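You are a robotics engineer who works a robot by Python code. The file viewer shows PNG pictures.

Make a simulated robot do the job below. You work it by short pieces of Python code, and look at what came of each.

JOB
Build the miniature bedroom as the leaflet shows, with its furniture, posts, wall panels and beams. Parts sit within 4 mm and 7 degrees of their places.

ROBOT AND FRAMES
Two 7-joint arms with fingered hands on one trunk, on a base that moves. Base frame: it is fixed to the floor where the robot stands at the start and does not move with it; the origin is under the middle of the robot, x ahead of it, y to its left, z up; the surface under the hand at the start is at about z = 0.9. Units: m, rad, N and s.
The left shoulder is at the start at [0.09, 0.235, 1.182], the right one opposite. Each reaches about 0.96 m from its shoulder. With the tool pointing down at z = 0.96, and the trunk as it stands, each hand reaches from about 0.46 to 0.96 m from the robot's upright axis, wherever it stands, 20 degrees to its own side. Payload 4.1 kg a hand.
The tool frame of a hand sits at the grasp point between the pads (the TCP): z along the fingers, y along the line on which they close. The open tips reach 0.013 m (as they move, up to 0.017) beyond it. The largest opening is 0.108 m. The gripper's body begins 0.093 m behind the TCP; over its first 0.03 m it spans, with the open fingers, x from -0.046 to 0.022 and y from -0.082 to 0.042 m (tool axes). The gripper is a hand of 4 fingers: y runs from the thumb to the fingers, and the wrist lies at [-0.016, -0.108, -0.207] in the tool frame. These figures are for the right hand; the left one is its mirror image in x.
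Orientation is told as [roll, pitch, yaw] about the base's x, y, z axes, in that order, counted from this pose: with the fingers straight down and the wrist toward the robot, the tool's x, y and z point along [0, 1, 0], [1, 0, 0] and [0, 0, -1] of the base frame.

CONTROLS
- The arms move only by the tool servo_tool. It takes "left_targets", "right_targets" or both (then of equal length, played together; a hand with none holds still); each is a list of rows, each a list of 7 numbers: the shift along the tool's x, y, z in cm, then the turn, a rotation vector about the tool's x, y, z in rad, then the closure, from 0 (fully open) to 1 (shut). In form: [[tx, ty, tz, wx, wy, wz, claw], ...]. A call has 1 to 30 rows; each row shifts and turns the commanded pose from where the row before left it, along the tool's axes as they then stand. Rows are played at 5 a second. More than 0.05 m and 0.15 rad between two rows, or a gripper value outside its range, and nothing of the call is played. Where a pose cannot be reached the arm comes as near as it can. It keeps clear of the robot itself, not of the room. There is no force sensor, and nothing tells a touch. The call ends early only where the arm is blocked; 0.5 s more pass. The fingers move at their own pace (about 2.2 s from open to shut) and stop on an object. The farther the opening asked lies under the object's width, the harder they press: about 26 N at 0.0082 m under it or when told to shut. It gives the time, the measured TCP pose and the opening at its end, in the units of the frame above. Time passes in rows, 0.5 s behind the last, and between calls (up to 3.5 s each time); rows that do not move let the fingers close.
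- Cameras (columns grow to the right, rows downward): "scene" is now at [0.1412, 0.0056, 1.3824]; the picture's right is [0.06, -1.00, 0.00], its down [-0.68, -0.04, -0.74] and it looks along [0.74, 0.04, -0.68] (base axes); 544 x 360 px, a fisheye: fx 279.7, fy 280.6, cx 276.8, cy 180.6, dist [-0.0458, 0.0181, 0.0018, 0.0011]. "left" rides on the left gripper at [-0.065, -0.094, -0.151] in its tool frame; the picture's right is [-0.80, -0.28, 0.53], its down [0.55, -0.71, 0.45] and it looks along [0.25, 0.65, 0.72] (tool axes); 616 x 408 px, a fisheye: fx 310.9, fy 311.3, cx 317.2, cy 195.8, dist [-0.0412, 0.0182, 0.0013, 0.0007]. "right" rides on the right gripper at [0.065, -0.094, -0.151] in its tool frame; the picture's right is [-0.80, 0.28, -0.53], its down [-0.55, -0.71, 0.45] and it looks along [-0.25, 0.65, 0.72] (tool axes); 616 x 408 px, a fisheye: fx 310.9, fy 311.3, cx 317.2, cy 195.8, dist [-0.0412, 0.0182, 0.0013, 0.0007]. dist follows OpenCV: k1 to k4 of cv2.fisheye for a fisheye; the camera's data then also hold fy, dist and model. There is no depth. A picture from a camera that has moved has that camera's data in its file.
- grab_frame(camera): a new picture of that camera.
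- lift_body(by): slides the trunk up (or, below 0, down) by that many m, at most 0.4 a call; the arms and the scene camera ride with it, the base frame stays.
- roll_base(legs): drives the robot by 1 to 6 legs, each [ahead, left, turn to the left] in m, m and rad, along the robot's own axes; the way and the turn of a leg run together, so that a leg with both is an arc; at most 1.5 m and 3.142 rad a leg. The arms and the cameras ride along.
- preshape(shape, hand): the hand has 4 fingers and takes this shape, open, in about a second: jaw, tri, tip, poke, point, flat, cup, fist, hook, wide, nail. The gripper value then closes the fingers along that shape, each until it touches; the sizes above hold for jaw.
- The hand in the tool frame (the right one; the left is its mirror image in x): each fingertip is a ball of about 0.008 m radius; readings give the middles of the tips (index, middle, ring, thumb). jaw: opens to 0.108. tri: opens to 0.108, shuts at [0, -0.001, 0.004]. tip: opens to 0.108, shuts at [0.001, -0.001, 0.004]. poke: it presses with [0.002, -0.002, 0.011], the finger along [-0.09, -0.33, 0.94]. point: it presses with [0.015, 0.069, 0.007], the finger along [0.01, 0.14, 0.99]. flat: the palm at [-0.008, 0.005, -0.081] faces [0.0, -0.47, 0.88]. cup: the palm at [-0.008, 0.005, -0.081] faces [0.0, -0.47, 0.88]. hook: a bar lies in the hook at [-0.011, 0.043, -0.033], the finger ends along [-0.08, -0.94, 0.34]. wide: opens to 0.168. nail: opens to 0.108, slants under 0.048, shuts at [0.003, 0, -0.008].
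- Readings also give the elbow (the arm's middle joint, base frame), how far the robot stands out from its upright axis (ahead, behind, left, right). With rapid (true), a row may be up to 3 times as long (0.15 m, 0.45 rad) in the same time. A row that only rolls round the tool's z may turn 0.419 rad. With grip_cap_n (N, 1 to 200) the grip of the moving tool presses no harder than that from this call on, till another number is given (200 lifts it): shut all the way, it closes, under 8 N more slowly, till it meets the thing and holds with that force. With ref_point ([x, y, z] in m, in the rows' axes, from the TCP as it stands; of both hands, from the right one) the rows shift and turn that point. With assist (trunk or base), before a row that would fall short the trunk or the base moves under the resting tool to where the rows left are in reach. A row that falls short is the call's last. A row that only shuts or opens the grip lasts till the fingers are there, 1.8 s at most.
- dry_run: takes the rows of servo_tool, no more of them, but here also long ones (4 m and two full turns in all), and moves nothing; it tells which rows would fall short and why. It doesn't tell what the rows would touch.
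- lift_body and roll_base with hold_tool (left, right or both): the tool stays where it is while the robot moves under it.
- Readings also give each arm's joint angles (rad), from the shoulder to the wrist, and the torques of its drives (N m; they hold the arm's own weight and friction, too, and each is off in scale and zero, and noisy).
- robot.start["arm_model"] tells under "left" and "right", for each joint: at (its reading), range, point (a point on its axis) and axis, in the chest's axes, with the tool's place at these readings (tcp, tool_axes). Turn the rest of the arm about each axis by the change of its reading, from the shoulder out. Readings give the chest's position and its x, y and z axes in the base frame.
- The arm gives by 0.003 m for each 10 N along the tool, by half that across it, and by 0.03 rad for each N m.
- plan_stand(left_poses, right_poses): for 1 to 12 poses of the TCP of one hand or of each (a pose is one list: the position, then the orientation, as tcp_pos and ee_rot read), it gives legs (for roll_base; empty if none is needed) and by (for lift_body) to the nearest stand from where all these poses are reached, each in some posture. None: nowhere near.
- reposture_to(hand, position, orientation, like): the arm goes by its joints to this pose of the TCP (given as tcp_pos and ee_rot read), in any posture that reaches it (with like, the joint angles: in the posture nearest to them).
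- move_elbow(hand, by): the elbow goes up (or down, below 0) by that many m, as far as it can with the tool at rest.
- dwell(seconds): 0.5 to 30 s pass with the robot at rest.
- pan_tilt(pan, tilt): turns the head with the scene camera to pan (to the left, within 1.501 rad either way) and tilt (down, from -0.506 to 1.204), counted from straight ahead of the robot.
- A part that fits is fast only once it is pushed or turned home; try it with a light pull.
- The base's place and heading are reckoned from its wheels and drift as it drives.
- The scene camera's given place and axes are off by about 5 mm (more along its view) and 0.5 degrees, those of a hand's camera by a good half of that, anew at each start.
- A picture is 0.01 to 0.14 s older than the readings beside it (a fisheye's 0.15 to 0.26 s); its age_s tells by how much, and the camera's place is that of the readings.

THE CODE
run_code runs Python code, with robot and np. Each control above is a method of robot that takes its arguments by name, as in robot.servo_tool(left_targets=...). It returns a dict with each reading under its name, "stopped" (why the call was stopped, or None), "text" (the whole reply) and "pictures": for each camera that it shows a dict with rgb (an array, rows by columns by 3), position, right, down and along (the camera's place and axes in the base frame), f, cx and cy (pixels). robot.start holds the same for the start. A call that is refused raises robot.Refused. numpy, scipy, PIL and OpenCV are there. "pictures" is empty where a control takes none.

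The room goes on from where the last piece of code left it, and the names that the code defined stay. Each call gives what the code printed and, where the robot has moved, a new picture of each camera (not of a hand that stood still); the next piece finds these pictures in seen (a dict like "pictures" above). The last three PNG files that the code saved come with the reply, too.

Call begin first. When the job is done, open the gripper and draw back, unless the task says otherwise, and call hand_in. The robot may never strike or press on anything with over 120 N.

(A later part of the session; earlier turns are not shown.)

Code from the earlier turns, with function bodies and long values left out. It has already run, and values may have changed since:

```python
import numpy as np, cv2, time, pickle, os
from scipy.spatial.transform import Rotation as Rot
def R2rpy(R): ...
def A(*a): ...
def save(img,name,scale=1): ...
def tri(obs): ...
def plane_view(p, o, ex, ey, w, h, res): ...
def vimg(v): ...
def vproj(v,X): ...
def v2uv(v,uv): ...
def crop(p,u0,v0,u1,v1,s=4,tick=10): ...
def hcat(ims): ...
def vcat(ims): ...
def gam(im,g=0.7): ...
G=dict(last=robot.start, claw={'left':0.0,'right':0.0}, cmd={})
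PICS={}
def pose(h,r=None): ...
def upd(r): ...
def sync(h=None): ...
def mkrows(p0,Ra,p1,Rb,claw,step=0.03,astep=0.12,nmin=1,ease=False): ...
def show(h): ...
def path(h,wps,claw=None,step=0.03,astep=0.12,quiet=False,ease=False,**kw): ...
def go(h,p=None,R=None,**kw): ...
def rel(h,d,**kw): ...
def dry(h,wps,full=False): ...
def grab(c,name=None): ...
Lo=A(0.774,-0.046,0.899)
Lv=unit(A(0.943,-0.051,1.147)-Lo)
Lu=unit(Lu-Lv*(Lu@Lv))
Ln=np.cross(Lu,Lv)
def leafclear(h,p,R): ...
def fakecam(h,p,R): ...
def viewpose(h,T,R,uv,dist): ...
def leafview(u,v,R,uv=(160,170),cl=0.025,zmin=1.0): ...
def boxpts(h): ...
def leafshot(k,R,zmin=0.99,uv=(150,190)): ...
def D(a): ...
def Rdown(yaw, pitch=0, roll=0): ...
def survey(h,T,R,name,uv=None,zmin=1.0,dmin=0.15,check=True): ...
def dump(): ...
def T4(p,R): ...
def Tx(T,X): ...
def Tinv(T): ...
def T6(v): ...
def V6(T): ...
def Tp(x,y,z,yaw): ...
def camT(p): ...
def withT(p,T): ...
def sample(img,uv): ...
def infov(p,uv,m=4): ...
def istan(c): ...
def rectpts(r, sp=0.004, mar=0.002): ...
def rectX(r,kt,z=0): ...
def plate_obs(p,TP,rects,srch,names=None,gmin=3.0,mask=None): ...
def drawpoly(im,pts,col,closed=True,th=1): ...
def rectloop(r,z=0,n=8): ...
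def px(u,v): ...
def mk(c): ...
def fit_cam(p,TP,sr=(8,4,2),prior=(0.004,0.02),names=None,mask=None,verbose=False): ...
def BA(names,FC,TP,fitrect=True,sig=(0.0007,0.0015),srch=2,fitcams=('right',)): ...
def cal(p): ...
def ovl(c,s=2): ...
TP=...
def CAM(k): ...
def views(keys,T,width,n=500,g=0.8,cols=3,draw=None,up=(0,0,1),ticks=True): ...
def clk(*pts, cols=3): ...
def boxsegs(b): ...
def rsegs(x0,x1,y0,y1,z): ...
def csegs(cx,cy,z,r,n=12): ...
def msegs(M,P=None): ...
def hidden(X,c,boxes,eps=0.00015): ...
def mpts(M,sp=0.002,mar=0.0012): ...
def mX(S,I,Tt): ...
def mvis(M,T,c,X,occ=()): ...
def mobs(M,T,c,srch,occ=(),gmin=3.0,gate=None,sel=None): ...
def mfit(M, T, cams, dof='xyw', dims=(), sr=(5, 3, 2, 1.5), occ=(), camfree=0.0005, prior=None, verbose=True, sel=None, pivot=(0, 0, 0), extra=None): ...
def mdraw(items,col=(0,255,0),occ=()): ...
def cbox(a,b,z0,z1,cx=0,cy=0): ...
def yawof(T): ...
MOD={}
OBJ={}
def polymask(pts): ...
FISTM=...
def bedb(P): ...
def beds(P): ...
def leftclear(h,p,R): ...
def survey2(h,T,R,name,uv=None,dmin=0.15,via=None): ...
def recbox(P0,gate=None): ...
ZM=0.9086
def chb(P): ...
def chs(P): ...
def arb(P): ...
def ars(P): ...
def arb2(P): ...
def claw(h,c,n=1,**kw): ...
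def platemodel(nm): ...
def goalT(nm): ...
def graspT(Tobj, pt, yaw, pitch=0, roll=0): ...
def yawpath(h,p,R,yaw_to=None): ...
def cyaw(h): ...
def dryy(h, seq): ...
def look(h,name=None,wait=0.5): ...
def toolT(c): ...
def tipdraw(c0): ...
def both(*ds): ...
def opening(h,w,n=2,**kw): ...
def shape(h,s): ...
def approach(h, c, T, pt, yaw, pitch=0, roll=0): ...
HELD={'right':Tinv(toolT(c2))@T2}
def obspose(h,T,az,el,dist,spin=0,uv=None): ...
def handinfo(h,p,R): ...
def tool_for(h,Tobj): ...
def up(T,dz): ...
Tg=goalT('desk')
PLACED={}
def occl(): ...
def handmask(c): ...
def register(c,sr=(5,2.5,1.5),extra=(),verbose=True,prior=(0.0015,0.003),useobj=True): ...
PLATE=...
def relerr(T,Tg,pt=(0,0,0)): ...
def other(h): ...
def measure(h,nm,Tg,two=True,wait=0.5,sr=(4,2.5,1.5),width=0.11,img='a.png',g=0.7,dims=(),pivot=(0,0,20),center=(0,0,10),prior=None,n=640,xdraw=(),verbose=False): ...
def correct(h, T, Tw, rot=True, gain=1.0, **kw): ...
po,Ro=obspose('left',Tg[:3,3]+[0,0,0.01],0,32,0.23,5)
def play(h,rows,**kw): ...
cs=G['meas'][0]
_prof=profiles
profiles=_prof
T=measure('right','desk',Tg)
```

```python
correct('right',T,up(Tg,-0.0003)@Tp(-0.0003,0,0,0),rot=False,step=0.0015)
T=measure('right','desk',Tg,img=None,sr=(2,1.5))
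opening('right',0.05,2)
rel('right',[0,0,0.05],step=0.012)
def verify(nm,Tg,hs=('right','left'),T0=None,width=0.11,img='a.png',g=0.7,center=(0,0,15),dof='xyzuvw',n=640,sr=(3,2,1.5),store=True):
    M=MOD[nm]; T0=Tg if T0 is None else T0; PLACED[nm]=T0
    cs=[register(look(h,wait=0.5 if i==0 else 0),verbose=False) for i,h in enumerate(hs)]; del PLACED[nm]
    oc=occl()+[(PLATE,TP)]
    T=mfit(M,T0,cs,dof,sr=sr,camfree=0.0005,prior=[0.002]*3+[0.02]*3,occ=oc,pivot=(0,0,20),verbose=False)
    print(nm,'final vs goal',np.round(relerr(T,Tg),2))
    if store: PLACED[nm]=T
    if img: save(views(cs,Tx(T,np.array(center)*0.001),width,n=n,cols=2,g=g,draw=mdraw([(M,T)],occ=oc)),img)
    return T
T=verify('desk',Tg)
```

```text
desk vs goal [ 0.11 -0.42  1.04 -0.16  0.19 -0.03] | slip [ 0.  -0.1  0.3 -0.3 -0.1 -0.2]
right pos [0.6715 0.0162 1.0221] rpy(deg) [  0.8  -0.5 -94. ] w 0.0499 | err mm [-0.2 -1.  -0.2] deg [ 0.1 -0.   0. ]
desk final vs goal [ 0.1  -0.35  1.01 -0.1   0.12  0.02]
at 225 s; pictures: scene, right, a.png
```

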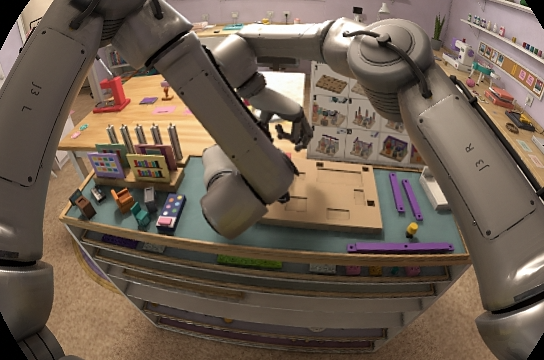

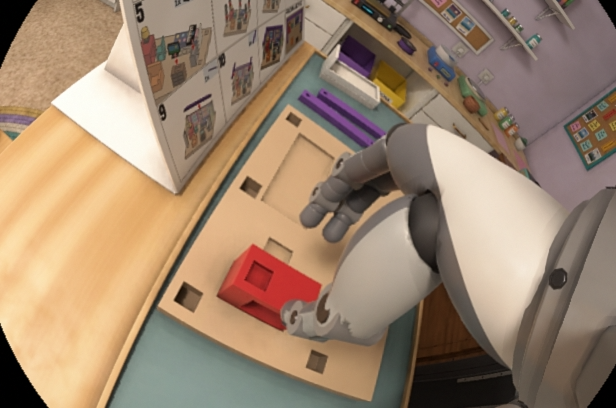

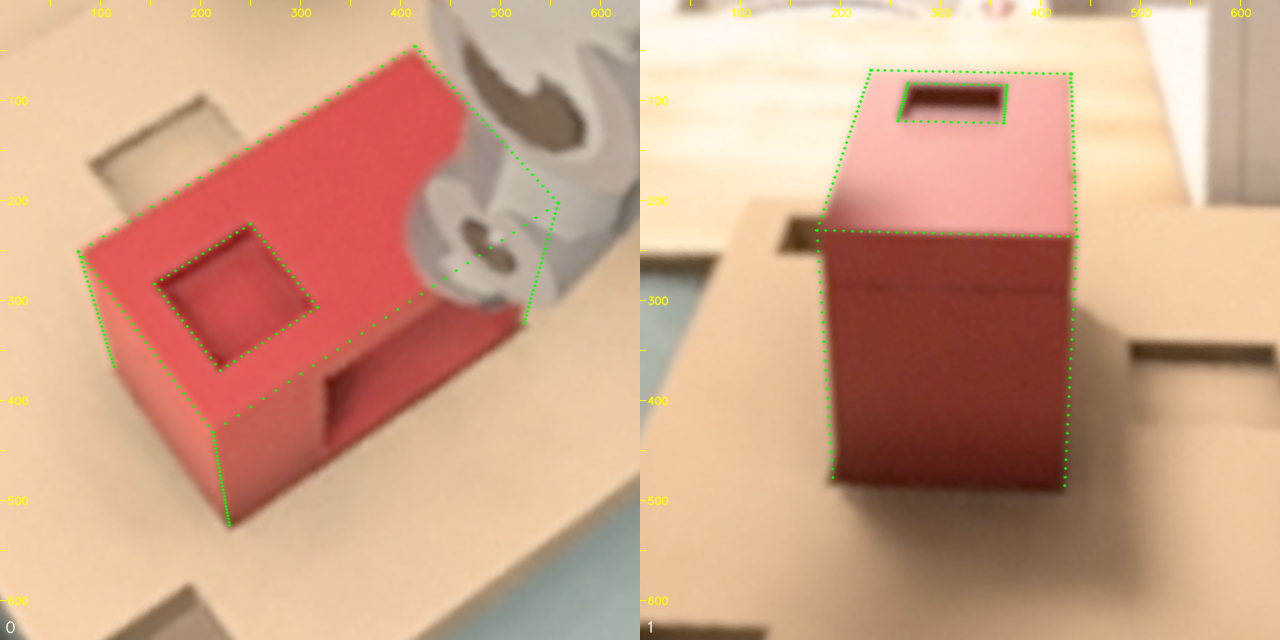

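```python
ZR=-0.004
rel('right',[0,0,0.03])
go('left',[0.56,0.24,1.06],Rdown(20,-10))
for y in(180,0):
    p,R=graspT(OBJ['bed'],(0,-5,15),y); p2,R2=graspT(goalT('bed'),(0,-5,15),y)
    print(y,np.degrees(R2rpy(R)),dry('right',[(p+[0,0,.1],R),(p,R),(p+[0,0,.1],R),(p2+[0,0,.1],R2),(p2,R2)]))
    print(robot.plan_stand(right_poses=[list(p)+list(R2rpy(R)),list(p2)+list(R2rpy(R2))])['text'])
```

```text
right pos [0.6696 0.0159 1.052 ] rpy(deg) [  0.8  -0.4 -94. ] w 0.0499 | err mm [-2.1 -1.3 -0.3] deg [ 0.2 -0.   0.1]
left pos [0.5613 0.2405 1.0604] rpy(deg) [  0.1 -10.1  20. ] w 0.0000 | err mm [1.3 0.5 0.4] deg [ 0.1 -0.1  0. ]
180 [  0.       0.     -83.8434] every row is in reach
right fingertips at the last pose, as now bent (base frame): [[0.632, -0.139, 0.943], [0.633, -0.119, 0.943], [0.674, -0.106, 1.007], [0.698, -0.131, 0.944]]
legs: [[0.075, 0.0, 0.0], [0.0, 0.0, 0.262]]
by: 0.0
0 [ 0.      0.     96.1566] right hand would fall short: row 6, 7 (row 6: joint 3, 7 at its end (1 is at the shoulder); short by 0.082 m and 0.524 rad; another posture of the arm reaches the last pose; with assist the robot looks for a place from which the rows are in reach)
right fingertips at the last pose, as now bent (base frame): [[0.697, -0.124, 0.943], [0.696, -0.144, 0.943], [0.654, -0.158, 1.007], [0.631, -0.132, 0.944]]
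legs: [[0.075, 0.0, 0.0]]
by: 0.0
at 228 s; pictures: scene, right, left
```

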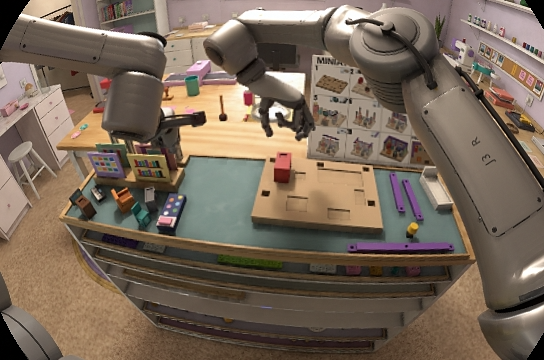

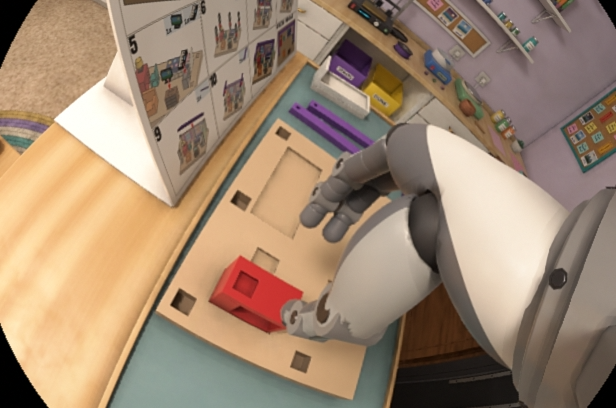

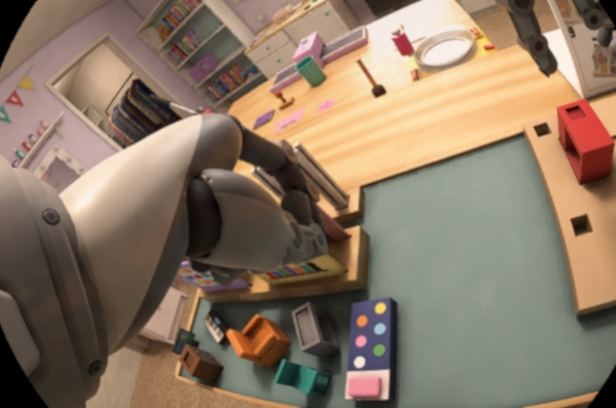

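```python
RIM=dict(P=dict(w=6,h=8,L=100),boxes=lambda P:[(-100,100,-P['w'],0,0,P['h'])],segs=lambda P:[((-90,0,0),(90,0,0)),((-90,0,P['h']),(90,0,P['h'])),((-90,-P['w'],P['h']),(90,-P['w'],P['h']))])
save(views(['pr1','pr2','pr3','pr4','pr5','pr6'],(0.555,-0.44,0.912),0.07),'a.png')
p,R=graspT(OBJ['bed'],(0,-5,17.5),180)
opening('right',0.070)
path('right',[(p+[0,0,0.12],R),(p+[0,0,0.045],R)])
c=look('right'); c['mask']=handmask(c)
T=mfit(MOD['bed'],OBJ['bed'],[c],'xyzw',camfree=0,prior=[0.004]*2+[0.002]+[.1]*3)
print('in tool',Tx(Tinv(toolT(c))@T,A(0,-.005,0.0175))*1000)
save(views([c],p+[0,0,0.01],0.2,n=800,cols=1,draw=both(mdraw([(MOD['bed'],T)]),tipdraw(c))),'b.png')
```

```text
right pos [ 0.6461 -0.4043  0.9751] rpy(deg) [  0.1   0.3 -83.9] w 0.0684 | err mm [ 0.7 -0.2 -0.8] deg [ 0.3 -0.1 -0.1]
fit [ 639.5 -404.6  908.3] [ 0.  0. 96.] sd {'x': 0.04, 'y': 0.19, 'z': 0.4, 'w': 0.09} {} n/med [(242, 0.12)]
in tool [ 0.7341 -0.8544 48.053 ]
at 235 s; pictures: scene, right, a.png, b.png
```

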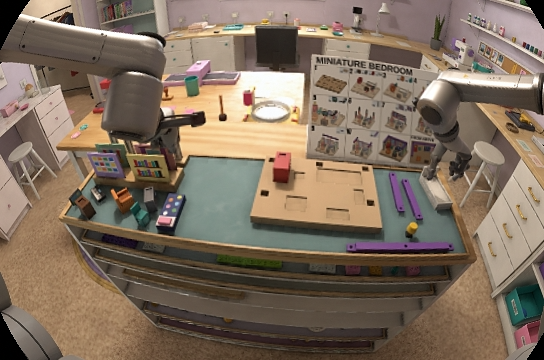

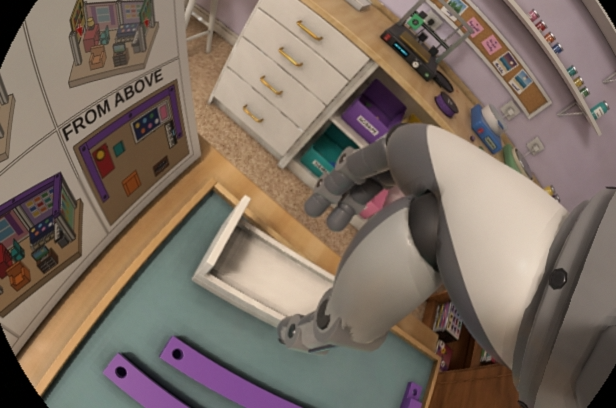

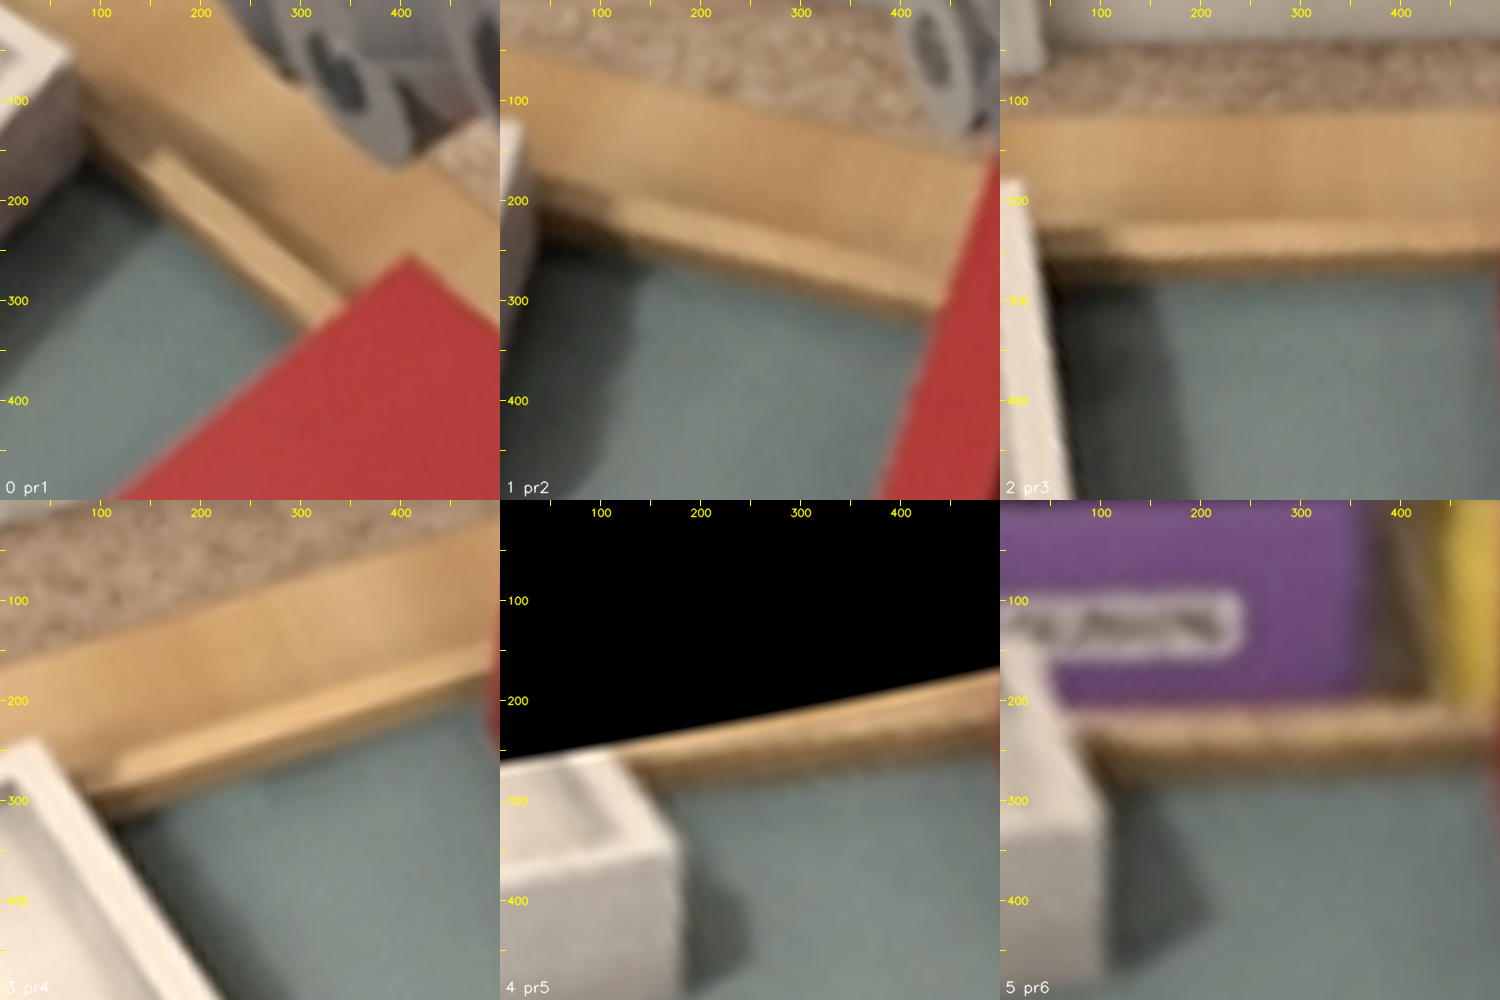

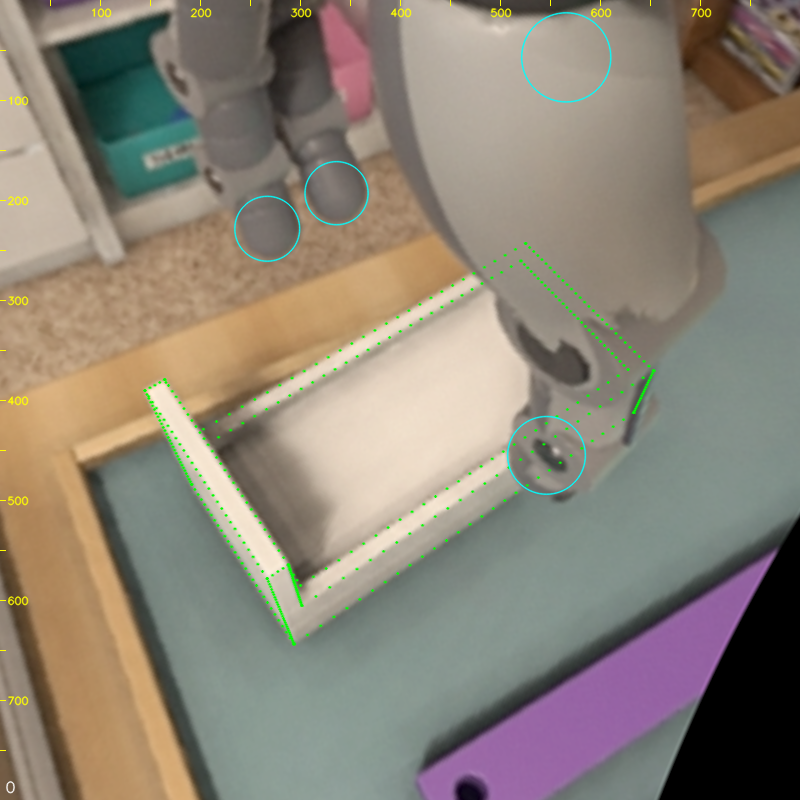

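```python
lib6=r'''
def fit_rest(h,nm,T,pt,sr=(4,2.5,1.5),occ=(),pz=0.002):
    c=look(h); c['mask']=handmask(c)
    T=mfit(MOD[nm],T,[c],'xyzw',camfree=0,prior=[0.004]*2+[pz]+[.1]*3,sr=sr,occ=occ)
    print('  grasp point in tool',np.round(Tx(Tinv(toolT(c))@T,np.array(pt)*0.001)*1000-[0,0,3.7],1))
    return c,T
def shot(c,nm,T,width=0.14,n=560,g=0.7,ctr=(0,0,15)):
    return views([c],Tx(T,np.array(ctr)*0.001),width,n=n,cols=1,g=g,draw=both(mdraw([(MOD[nm],T)]),tipdraw(c)))
def descend(h,nm,c,T,pt,yaw,pitch=0,roll=0,mid=0.02,**kw):
    p,R=approach(h,c,T,pt,yaw,pitch,roll)
    path(h,[(p+[0,0,mid],R),(p,R,0.008)],quiet=True)
    c,T=fit_rest(h,nm,T,pt,**kw); print('  tips in obj',np.round(Tx(Tinv(T)@toolT(c),c['ft'])*1000,1).tolist())
    return c,T
def closelift(h,nm,c,T,pt,yaw,w,cap=10,pitch=0,roll=0,lift=0.025,trim=True,width=0.14,g=0.7,ctr=(0,0,15),lstep=0.008):
    if trim:
        p,R=approach(h,c,T,pt,yaw,pitch,roll); go(h,p,R,quiet=True)
    if G['last'][h+'_gripper_width']>w+0.010: opening(h,w+0.006,1)
    r=claw(h,1.0,3,grip_cap_n=cap); print('  width',r[h+'_gripper_width'])
    c1=look(h); c1['mask']=handmask(c1); T1=mfit(MOD[nm],T,[c1],'xyzuvw',camfree=0,prior=[0.003]*2+[0.002]+[.04]*3,pivot=pt)
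    print('  tips in obj',np.round(Tx(Tinv(T1)@toolT(c1),c1['ft'])*1000,1).tolist())
    H0=Tinv(toolT(c1))@T1; HELD[h]=H0; ims=[shot(c1,nm,T1,width,g=g,ctr=ctr)]
    if lift:
        rel(h,[0,0,lift],step=lstep,quiet=True)
        c2=look(h); c2['mask']=handmask(c2); T2=mfit(MOD[nm],toolT(c2)@H0,[c2],'xyzuvw',camfree=0,prior=[0.003]*3+[.04]*3,pivot=pt)
        HELD[h]=Tinv(toolT(c2))@T2; print('  slip',np.round(V6(Tinv(H0)@HELD[h])*([1000]*3+[57.3]*3),1),'width',G['last'][h+'_gripper_width'])
        ims.append(shot(c2,nm,T2,width,g=g,ctr=ctr))
    save(np.hstack(ims),'b.png')
def track(h,nm,Tg,wait=0.5,img=None,width=0.11,center=(0,0,10),g=0.7):
    # pose of the held thing from the hand camera's registration and the known grip
    c=look(h,wait=wait); M=MOD[nm]; c=register(c,extra=[(M,toolT(c)@HELD[h])],verbose=False); T=toolT(c)@HELD[h]
    print(nm,'tracked',np.round(relerr(T,Tg),2))
    return T
def servo(h,nm,Tg,dz,T,tol=0.3,n=4,off=(0,0)):
    Tw=up(Tg,dz)@Tp(off[0]*0.001,off[1]*0.001,0,0)
    for i in range(n):
        e=relerr(T,Tw); correct(h,T,Tw,rot=np.abs(e[3:]).max()>0.5)
        T=track(h,nm,Tg); e=relerr(T,Tw)
        if np.abs(e[:2]).max()<tol and abs(e[2])<1.0 and abs(e[5])<0.6: break
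    return T
'''
open('lib6.py','w').write(lib6); exec(lib6)
pt=(0,-5,16.5)
c,T=descend('right','bed',c,T,pt,180)
closelift('right','bed',c,T,pt,180,0.054,cap=12,width=0.18)
```

```text
fit [ 640.6 -404.7  909.7] [ 0.   0.  96.2] sd {'x': 0.04, 'y': 0.18, 'z': 0.32, 'w': 0.08} {} n/med [(228, 0.15)]
  grasp point in tool [ 1.   1.2 -0.6]
  tips in obj [[-41.3, -14.1, 15.8], [-41.3, 5.7, 15.8], [9.2, 23.0, 79.3], [44.1, 0.8, 16.5]]
  width 0.0497
fit [ 639.8 -404.   910.3] [-0.1  0.1 95.8] sd {'x': 0.05, 'y': 0.22, 'z': 0.4, 'u': 0.21, 'v': 0.1, 'w': 0.09} {} n/med [(200, 0.14)]
  tips in obj [[-32.8, -14.3, 15.3], [-32.5, 4.0, 15.4], [4.0, 22.4, 89.9], [32.8, -1.8, 16.6]]
fit [ 638.5 -405.2  935.1] [ 0.6 -0.1 95.9] sd {'x': 0.05, 'y': 0.21, 'z': 0.39, 'u': 0.21, 'v': 0.1, 'w': 0.09} {} n/med [(198, 0.13)]
  slip [ 0.2  0.2  0.   0.7 -0.1  0. ] width 0.0496
at 242 s; pictures: scene, right, b.png
```

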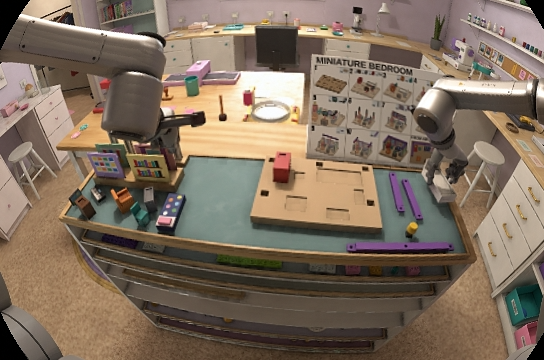

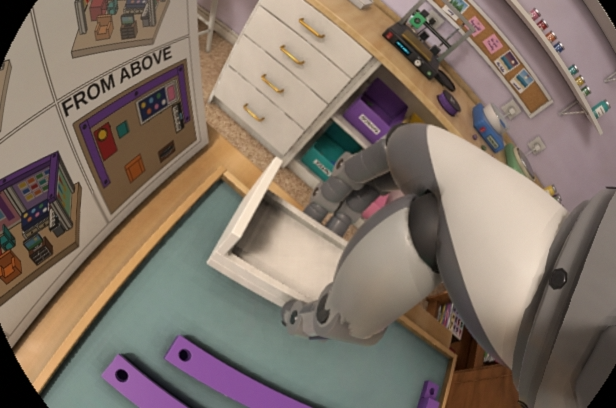

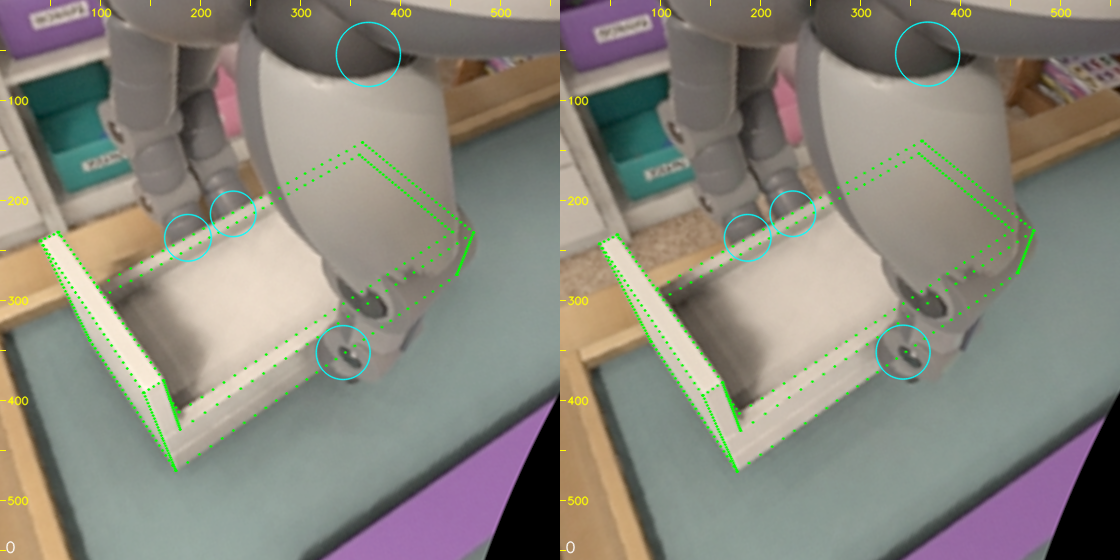

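```python
ims=[]
for k in('h_tip_0.4','h_tip_0.8','h_tri_0.8'):
    pc=PICS[k]; c=withT(pc,camT(c1_) ) if False else cal(pc)
    c=fit_cam(dict(c,mask=FISTM['right']),TP,sr=(5,3,2),prior=(0.002,0.005),mask=FISTM['right'])[0]
    Tt=T4(*pc['other']); x=-0.002
    im=gam(plane_view(c,Tx(Tt,A(x,-0.075,-0.13)),Tt[:3,1],Tt[:3,2],0.15,0.155,0.0003),0.6).copy()
    for y in range(-70,75,10): cv2.line(im,(int((y+75)/0.3),0),(int((y+75)/0.3),im.shape[0] if y%20==0 else 6),(0,200,255),1); cv2.putText(im,str(y),(int((y+75)/0.3)-8,im.shape[0]-4),0,0.33,(255,255,0),1)
    for z in range(-120,25,20): cv2.line(im,(0,int((z+130)/0.3)),(im.shape[1],int((z+130)/0.3)),(0,200,255),1); cv2.putText(im,str(z),(2,int((z+130)/0.3)-2),0,0.35,(255,255,0),1)
    ims.append(im)
save(hcat(ims),'a.png')
```

```text
at 242 s; pictures: a.png
```

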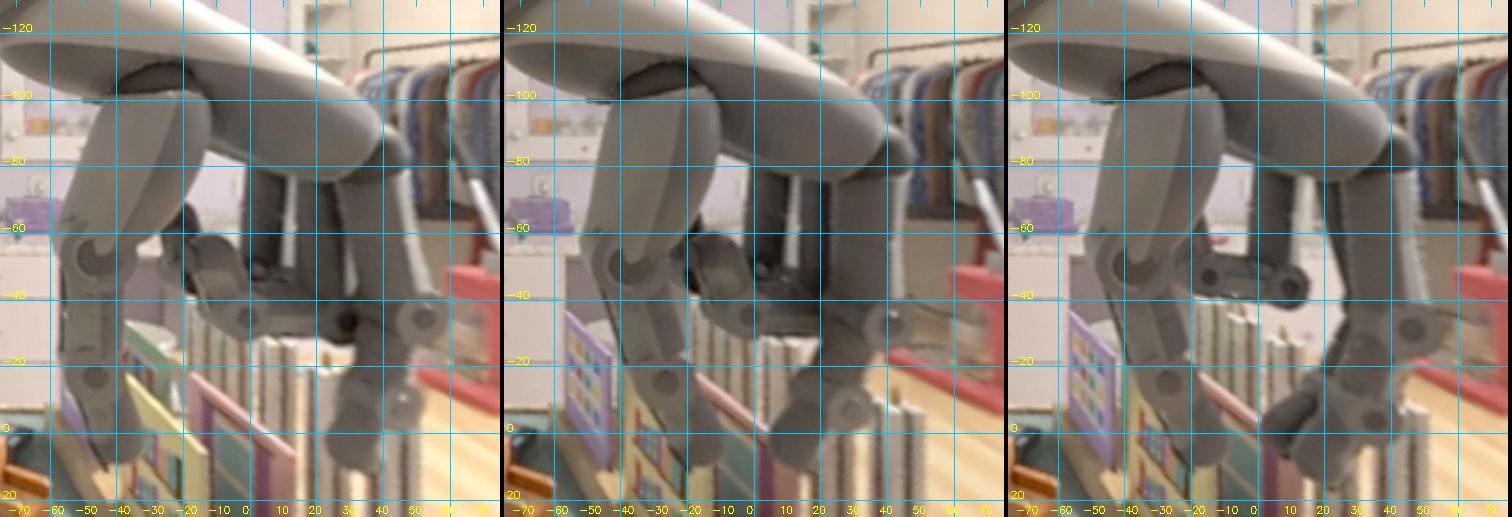

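```python
lib7=r'''
def _cap(a,b,ra,rb=None,n=None):
    a=np.array(a,float); b=np.array(b,float); rb=ra if rb is None else rb
    n=n or max(2,int(np.linalg.norm(b-a)/(0.5*min(ra,rb)))+1)
    return np.c_[np.linspace(a,b,n),np.linspace(ra,rb,n)]
def handsph(h,shp,w=0.05):
    S=[]; w=w*1000; yt=w/2+8; k=np.clip((w-20)/43,-0.5,1.6)
    def finger(x,z=4,xb=None):
        xb=x if xb is None else xb
        t=(x,yt,z); d=(x,yt+16-3*k,z-9.5); p=((x+xb)/2,yt+27-7*k,z-35); m=(xb,36,-85)
        S.extend([_cap(t,d,7.5,8.5),_cap(d,p,8.5,9),_cap(p,m,9,10)])
    def curled(x,lo): S.extend([_cap((x,26 if lo>-40 else 12,lo),(x,0 if lo>-40 else -12,lo-2),8),_cap((x,26 if lo>-40 else 12,lo),(x,20,-80),9),_cap((x,-5,lo-2),(x,-10,-58),8)])
    if shp=='fist':
        for x in(12,-10,-30): S.extend([_cap((x,34,-80),(x,32,-35),12),_cap((x,32,-24),(x,0,-24),12),_cap((x,0,-24),(x,-10,-55),12)])
        S.extend([_cap((5,-32,-90),(5,-22,-45),18,14),_cap((5,-22,-45),(12,10,-24),13)])
    else:
        if shp=='tip': finger(0,4,9); curled(-10,-34); curled(-28,-43)
        elif shp=='tri': finger(9); finger(-10); curled(-28,-43)
        else: finger(9); finger(-10); finger(-28,0)
        xt=-1-0.05*w; t=(xt,-yt,3); i=(xt,-yt-10+5*k,-15.5); m=(xt,-yt-19+15*k,-50)
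        S.extend([_cap(t,i,8,9.5),_cap(i,m,9.5,12),_cap(m,(-4,-28,-90),14,19)])
    for x in(6,-13,-32): S.append(_cap((x,24,-95),(x,-60,-135),19,22))
    S.extend([_cap((-14,-60,-145),(-16,-108,-207),42,62),_cap((65,-94,-151),(60,-108,-170),20,26),_cap((55,-105,-170),(0,-100,-180),18)])
    S=np.vstack(S)*0.001
    if h=='left': S[:,0]*=-1
    return S
STATIC={}
def sceneboxes(skip=()):
    B=[('plate',TP,PLATE['boxes']({})[0]),('mat',np.eye(4),(430,1000,-470,620,700,ZM*1000+0.0))]
    TL=T4(Lo,np.c_[Lu,Lv,Ln]); B.append(('leaflet',TL,(0,432,0,302,-5,0)))
    for k,(T,b) in STATIC.items():
        if k not in skip: B.append((k,T,b))
    for k in OBJ:
        if k in skip: continue
        T=PLACED.get(k,OBJ[k])
        for b in MOD[k].get('cboxes',MOD[k]['boxes'])(MOD[k]['P']): B.append((k,T,b))
    return B
def clear(Sw,skip=(),B=None):
    out={}
    for nm,T,b in (B or sceneboxes(skip)):
        X=Tx(Tinv(T),Sw[:,:3]); b=np.array(b)*0.001; q=np.maximum(b[0::2]-X,X-b[1::2])
        d=np.linalg.norm(np.maximum(q,0),axis=1)+np.minimum(q.max(1),0)-Sw[:,3]
        out[nm]=min(out.get(nm,9),float(d.min()))
    return out
def sphw(h,p,R,shp=None,w=None):
    S=handsph(h,shp or G['last'][h+'_shape'],G['last'][h+'_gripper_width'] if w is None else w); S[:,:3]=p+S[:,:3]@R.T; return S
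def fmt(o,lim=0.02,n=5): return {k:round(v*1000,1) for k,v in sorted(o.items(),key=lambda kv:kv[1])[:n] if v<lim}
def hclear(h,p,R,shp=None,w=None,skip=(),lim=0.02): return fmt(clear(sphw(h,p,R,shp,w),skip),lim)
def hhdist(Sa,Sb): return float((np.linalg.norm(Sa[:,None,:3]-Sb[None,:,:3],axis=-1)-Sa[:,None,3]-Sb[None,:,3]).min())
def objsph(nm,T):
    S=[]
    for b in MOD[nm].get('cboxes',MOD[nm]['boxes'])(MOD[nm]['P']):
        g=np.meshgrid(*[np.linspace(b[2*i],b[2*i+1],max(2,int((b[2*i+1]-b[2*i])/8)+1)) for i in range(3)]); S.append(np.stack([a.ravel() for a in g],-1))
    X=Tx(T,np.vstack(S)*0.001); return np.c_[X,np.zeros(len(X))]
def pathclear(h,wps,held=None,skip=(),shp=None,w=None):
    p0,Ra=G['cmd'][h]; out={}; o=other(h); So=sphw(o,*G['cmd'][o]); B=sceneboxes(tuple(skip)+((held,) if held else ()))
    wo=G['cmd'][o][0]+G['cmd'][o][1]@A(0,-0.108,-0.207); So=np.vstack([So,_cap(wo,G['last'][o+'_elbow'],0.055)])
    for wp in wps:
        p1=np.array(wp[0],float) if wp[0] is not None else p0; Rb=wp[1] if wp[1] is not None else Ra
        rv=Rot.from_matrix(Ra.T@Rb).as_rotvec(); n=int(max(np.linalg.norm(p1-p0)/0.01,np.linalg.norm(rv)/0.08))+2
        for s in np.linspace(0,1,n)[1:]:
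            p=p0+(p1-p0)*s; R=Ra@Rot.from_rotvec(rv*s).as_matrix(); S=sphw(h,p,R,shp,w)
            d=clear(S,B=B); d['OTHER']=hhdist(S[::2],So[::2])
            if held: d.update({'held-'+k:v for k,v in clear(objsph(held,T4(p,R)@HELD[h]),B=B).items()})
            for k,v in d.items(): out[k]=min(out.get(k,9),v)
        p0,Ra=p1,Rb
    return out
def safe(h,wps,held=None,skip=(),lim=0.006,**kw):
    o=pathclear(h,wps,held,skip); print(h,'clear',fmt(o,0.02))
    if min(o.values())<lim: raise RuntimeError('too close')
    p0,Ra=G['cmd'][h]; rows=[]
    for w in wps:
        p1=np.array(w[0],float) if w[0] is not None else p0; Rb=w[1] if w[1] is not None else Ra
        rows+=mkrows(p0,Ra,p1,Rb,G['claw'][h],0.1,0.4); p0,Ra=p1,Rb
    t=robot.dry_run(**{h+'_targets':rows[:30]})['text']
    if not t.startswith('every'): print(t); raise RuntimeError('reach')
    return path(h,wps,**kw)
def carry(h,p,R,z,held=None,via=(),**kw):
    p0,Ra=G['cmd'][h]; w=[(A(p0[0],p0[1],max(z,p0[2])),None,0.02)]+list(via)+[(A(p[0],p[1],max(z,p[2])),R),(p,R,0.015)]
    kw.setdefault('step',0.025); kw.setdefault('astep',0.1)
    return safe(h,w,held,**kw)
def findobs(h,T,azs,els,dists=(0.22,),spins=(0,15,30),hold=None,n=4,lim=0.015,uv=None):
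    o=other(h); So=sphw(o,*(hold or G['cmd'][o])); B=sceneboxes(); out=[]
    for d in dists:
      for az in azs:
        for el in els:
          for sp in spins:
            p,R=obspose(h,T,az,el,d,sp,uv); S=sphw(h,p,R,'fist'); cl=min(clear(S,B=B).values()); hh=hhdist(S[::2],So[::2])
            if cl>lim and hh>0.025 and dry(h,[(p,R)]).startswith('every'):
                print((az,el,d,sp),'cl %.0f hh %.0f'%(cl*1000,hh*1000),handinfo(h,p,R)); out.append((p,R)); break
          if len(out)>=n: return out
    return out
'''
open('lib7.py','w').write(lib7); exec(lib7)
STATIC['racks']=(Tp(0.675,0.428,ZM,D(-2.3)*-1),(-72,70,-145,145,0,128))
STATIC['lamp']=(Tp(0.50,-0.277,ZM,0),(-13,13,-13,13,0,40))
STATIC['tv']=(Tp(0.54,0.578,ZM,0),(-23,23,-12,12,0,42))
STATIC['kb']=(Tp(0.57,0.52,ZM,D(57)),(-33,33,-15,15,0,18))
Tg=goalT('bed'); p,R=tool_for('right',up(Tg,0.02))
carry('right',p,R,1.03,'bed')
print(G['last']['right_joint angles'],G['last']['right_elbow'])
ob=findobs('left',Tg[:3,3]+[0,0.01,0.01],(-10,10,-30),(35,45),dists=(0.23,))
```

```text
right clear {'held-plate': 16.0}
right pos [ 0.6636 -0.1322  0.9674] rpy(deg) [  0.2  -0.2 176.1] w 0.0487 | err mm [-2.  -0.5 -0.5] deg [ 0.5 -0.1  0.1]
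[1.688, 0.496, -2.039, 0.658, -0.607, 1.888, 0.407] [0.472, -0.2685, 1.233]
(-10, 35, 0.23, 0) cl 21 hh 78 tcp [0.614 0.014 0.978] rpy [ -5. -28.  18.] wrist [ 0.42  -0.014  1.107] cam [ 0.481 -0.084  1.071] zmin 0.956
(-10, 45, 0.23, 0) cl 27 hh 70 tcp [0.621 0.012 0.99 ] rpy [  0. -19.  16.] wrist [ 0.453 -0.02   1.15 ] cam [ 0.506 -0.089  1.101] zmin 0.981
(10, 35, 0.23, 0) cl 47 hh 75 tcp [ 0.572 -0.012  0.978] rpy [ -5. -28.  38.] wrist [ 0.4   -0.104  1.107] cam [ 0.481 -0.15   1.071] zmin 0.956
(10, 45, 0.23, 0) cl 44 hh 65 tcp [ 0.58  -0.011  0.99 ] rpy [  0. -19.  36.] wrist [ 0.433 -0.099  1.15 ] cam [ 0.506 -0.145  1.101] zmin 0.981
at 249 s; pictures: scene, right
```

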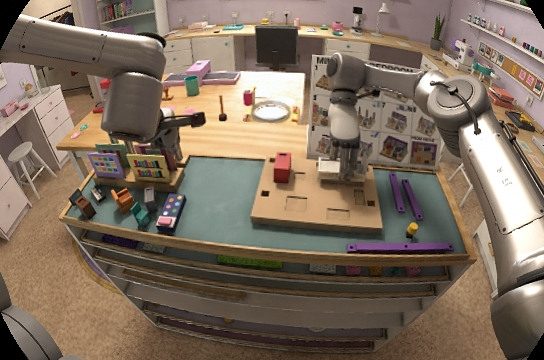

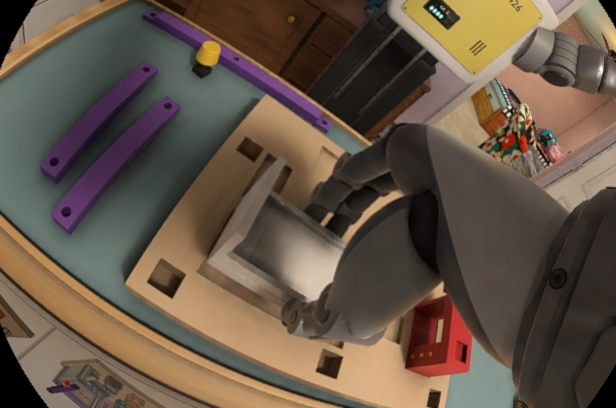

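```python
def obsgo(h,pr,z=None,**kw):
    p,R=pr; p0,Ra=G['cmd'][h]
    for zz in ([z] if z else [None,max(p0[2],p[2])+0.03,1.07,1.12]):
        w=[(p,R)] if zz is None else [(A(p0[0],p0[1],max(zz,p0[2])),None),(A(p[0],p[1],max(zz,p[2])),R),(p,R)]
        o=pathclear(h,w)
        if min(o.values())>0.012: break
    return safe(h,w,lim=0.01,step=0.03,astep=0.12,**kw)
obsgo('left',ob[0])
T=measure('right','bed',Tg,verbose=True,width=0.17,g=0.6)
```

```text
left clear {}
left pos [0.6139 0.0126 0.9778] rpy(deg) [ -4.6 -28.   18. ] w 0.0000 | err mm [ 0.3 -1.1 -0.1] deg [0.1 0.4 0.1]
reg right n 148 121 med 0.12 dv [-0.   2.3  0.6] [0.09 0.02 0.02]
reg left n 137 117 med 0.14 dv [-0.1 -0.8 -0.1] [-0.08  0.02 -0.02]
fit [ 664.2 -128.3  948.7] [-1.4 -0.2 -3.3] sd {'x': 0.1, 'y': 0.07, 'z': 0.1, 'u': 0.08, 'v': 0.15, 'w': 0.08} {} n/med [(201, 0.16), (251, 0.3)]
bed vs goal [-1.93 -1.49 20.07 -1.34 -0.2   0.86] | slip [ 0.2 -0.6  0.2 -1.9 -0.2  0.9]
at 252 s; pictures: scene, left, a.png
```

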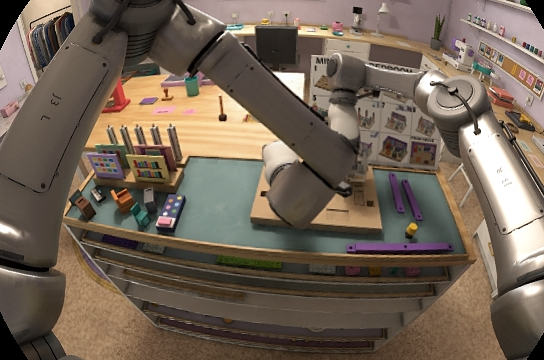

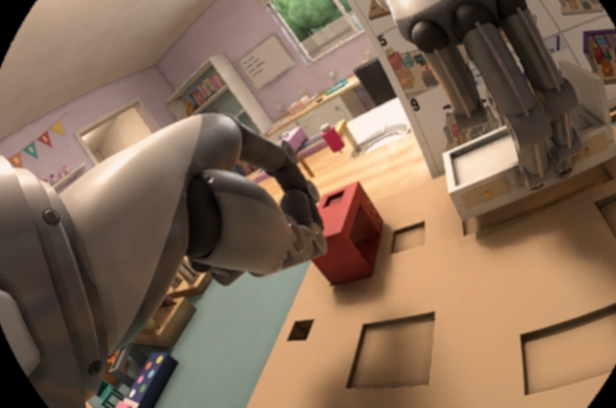

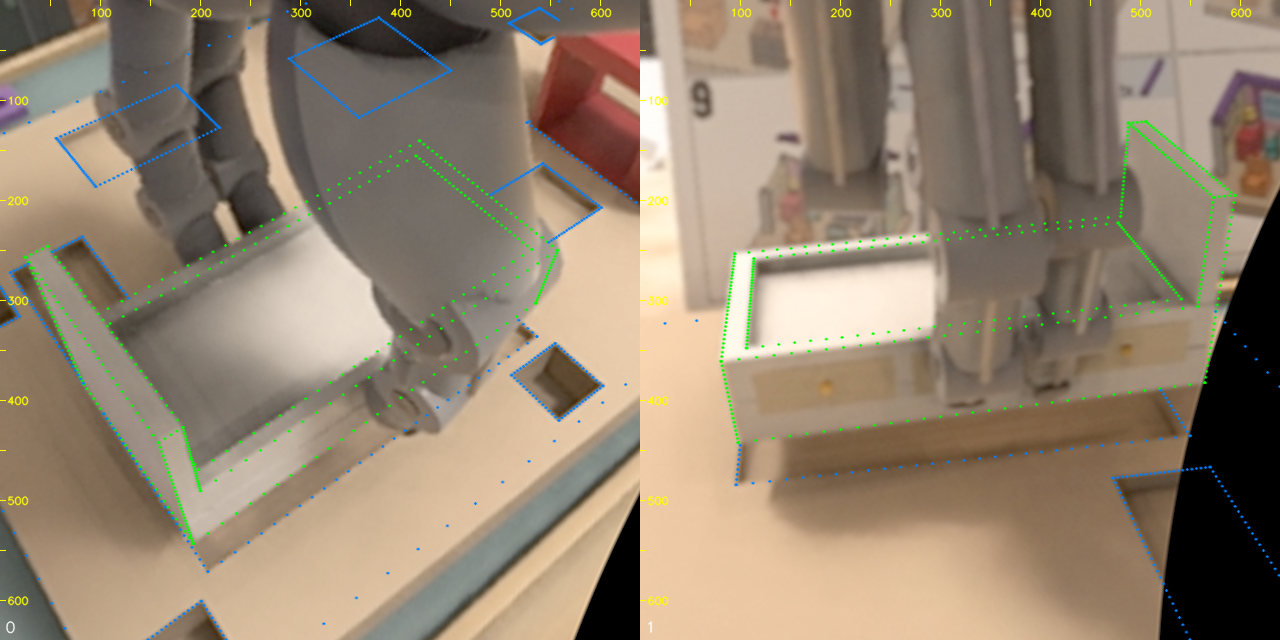

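```python
lib8=r'''
def sphhid(c,Xw):
    S=c.get('sph')
    if S is None or len(Xw)==0: return np.zeros(len(Xw),bool)
    o=c['position']; d=Xw-o; L=np.linalg.norm(d,axis=1); d=d/L[:,None]; q=S[:,:3]-o
    t=d@q.T; d2=(q**2).sum(1)[None]-t**2
    return ((d2<(S[:,3]+0.0015)[None]**2)&(t>0)&(t<L[:,None]+0.002)).any(1)
def mvis(M,T,c,X,occ=()):
    v=~hidden(X,Tx(Tinv(T),c['position']),M['boxes'](M['P']))
    for (M2,T2) in occ:
        v&=~hidden(Tx(Tinv(T2)@T,X),Tx(Tinv(T2),c['position']),M2['boxes'](M2['P']))
    return v&~sphhid(c,Tx(T,X))
_look=look
def look(h,name=None,wait=0.5):
    c=_look(h,name,wait); hs=['left','right'] if h=='scene' else [other(h)]
    c['sph']=np.vstack([sphw(o,*pose(o)) for o in hs]); return c
_plate_obs=plate_obs
def plate_obs(p,TP,rects,srch,names=None,gmin=3.0,mask=None):
    ob=_plate_obs(p,TP,rects,srch,names,gmin,mask); RR=np.array(list(rects.values()))
    return ob[~sphhid(p,Tx(TP,rectX(RR[ob[:,0].astype(int)],ob[:,1:3])))] if len(ob) else ob
'''
open('lib8.py','w').write(lib8); exec(lib8)
correct('right',T,up(Tg,0.012))
T=measure('right','bed',Tg,verbose=True,width=0.15,g=0.6,sr=(3,2,1.5),n=760)
```

```text
reg right n 154 112 med 0.11 dv [ 1.1  2.5 -0.8] [0.04 0.04 0.1 ]
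reg left n 117 118 med 0.15 dv [-0.3 -0.8 -0.1] [-0.1   0.05 -0.04]
fit [ 666.8 -125.9  940.5] [ 1.9  0.5 -5.2] sd {'x': 0.1, 'y': 0.07, 'z': 0.1, 'u': 0.08, 'v': 0.17, 'w': 0.08} {} n/med [(196, 0.19), (220, 0.29)]
bed vs goal [ 0.5   1.11 11.89  1.92  0.47 -1.04] | slip [ 0.2  0.9  0.4  2.   0.3 -0.8]
at 255 s; pictures: scene, right, a.png
```

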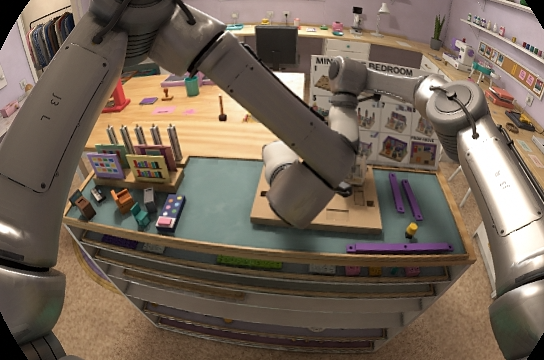

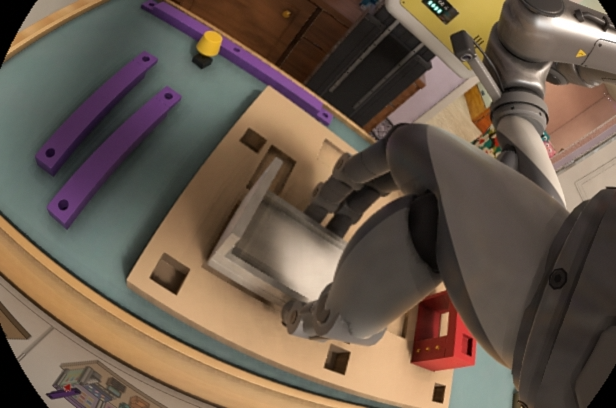

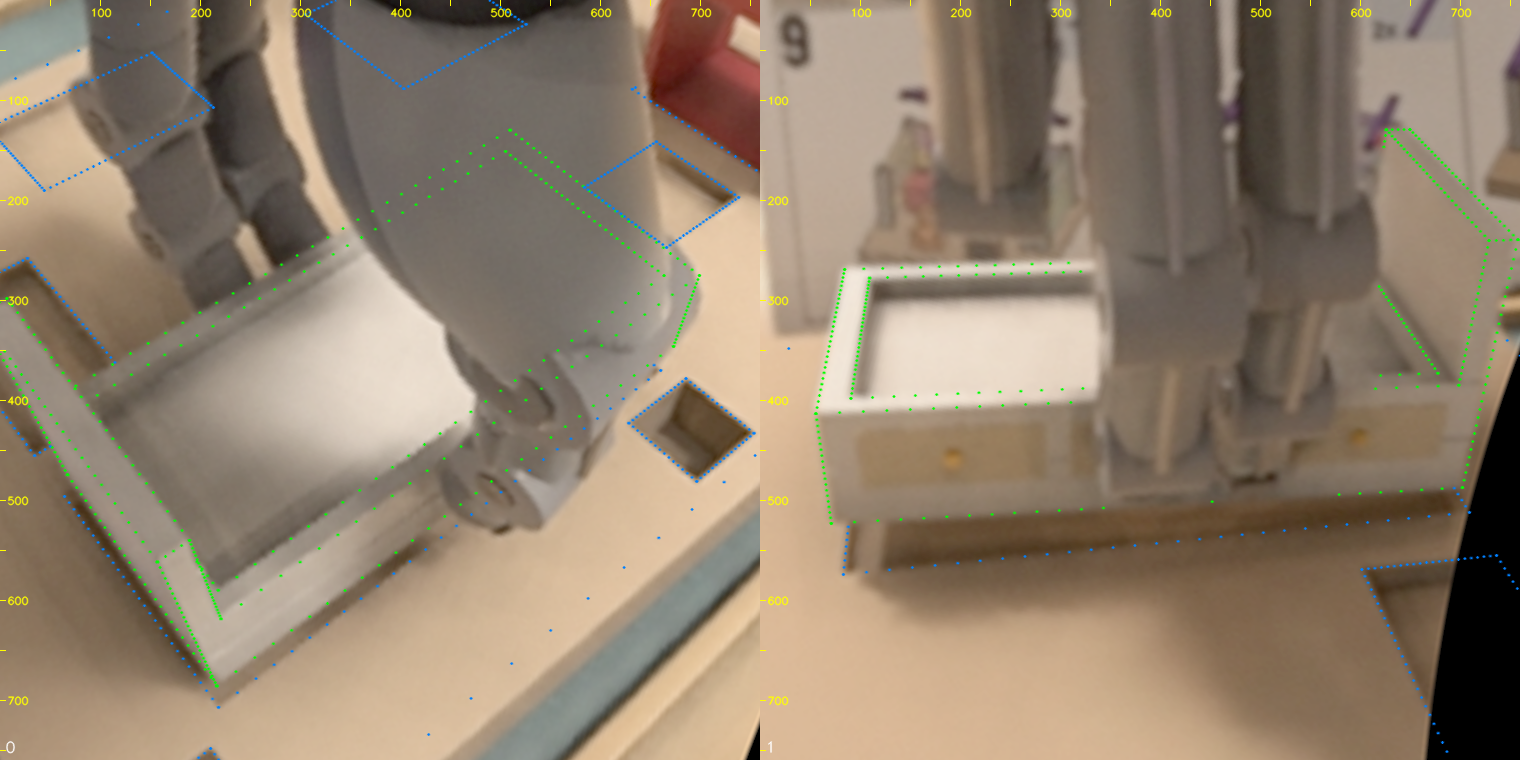

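```python
correct('right',T,up(Tg,0.010))
T=measure('right','bed',Tg,width=0.15,g=0.6,sr=(2,1.5,1.5),n=760)
```

```text
bed vs goal [-0.52  0.36  9.92  0.01 -0.26  0.44] | slip [-0.1 -0.1  0.   0.2 -0.   0.5]
at 256 s; pictures: scene, a.png
```

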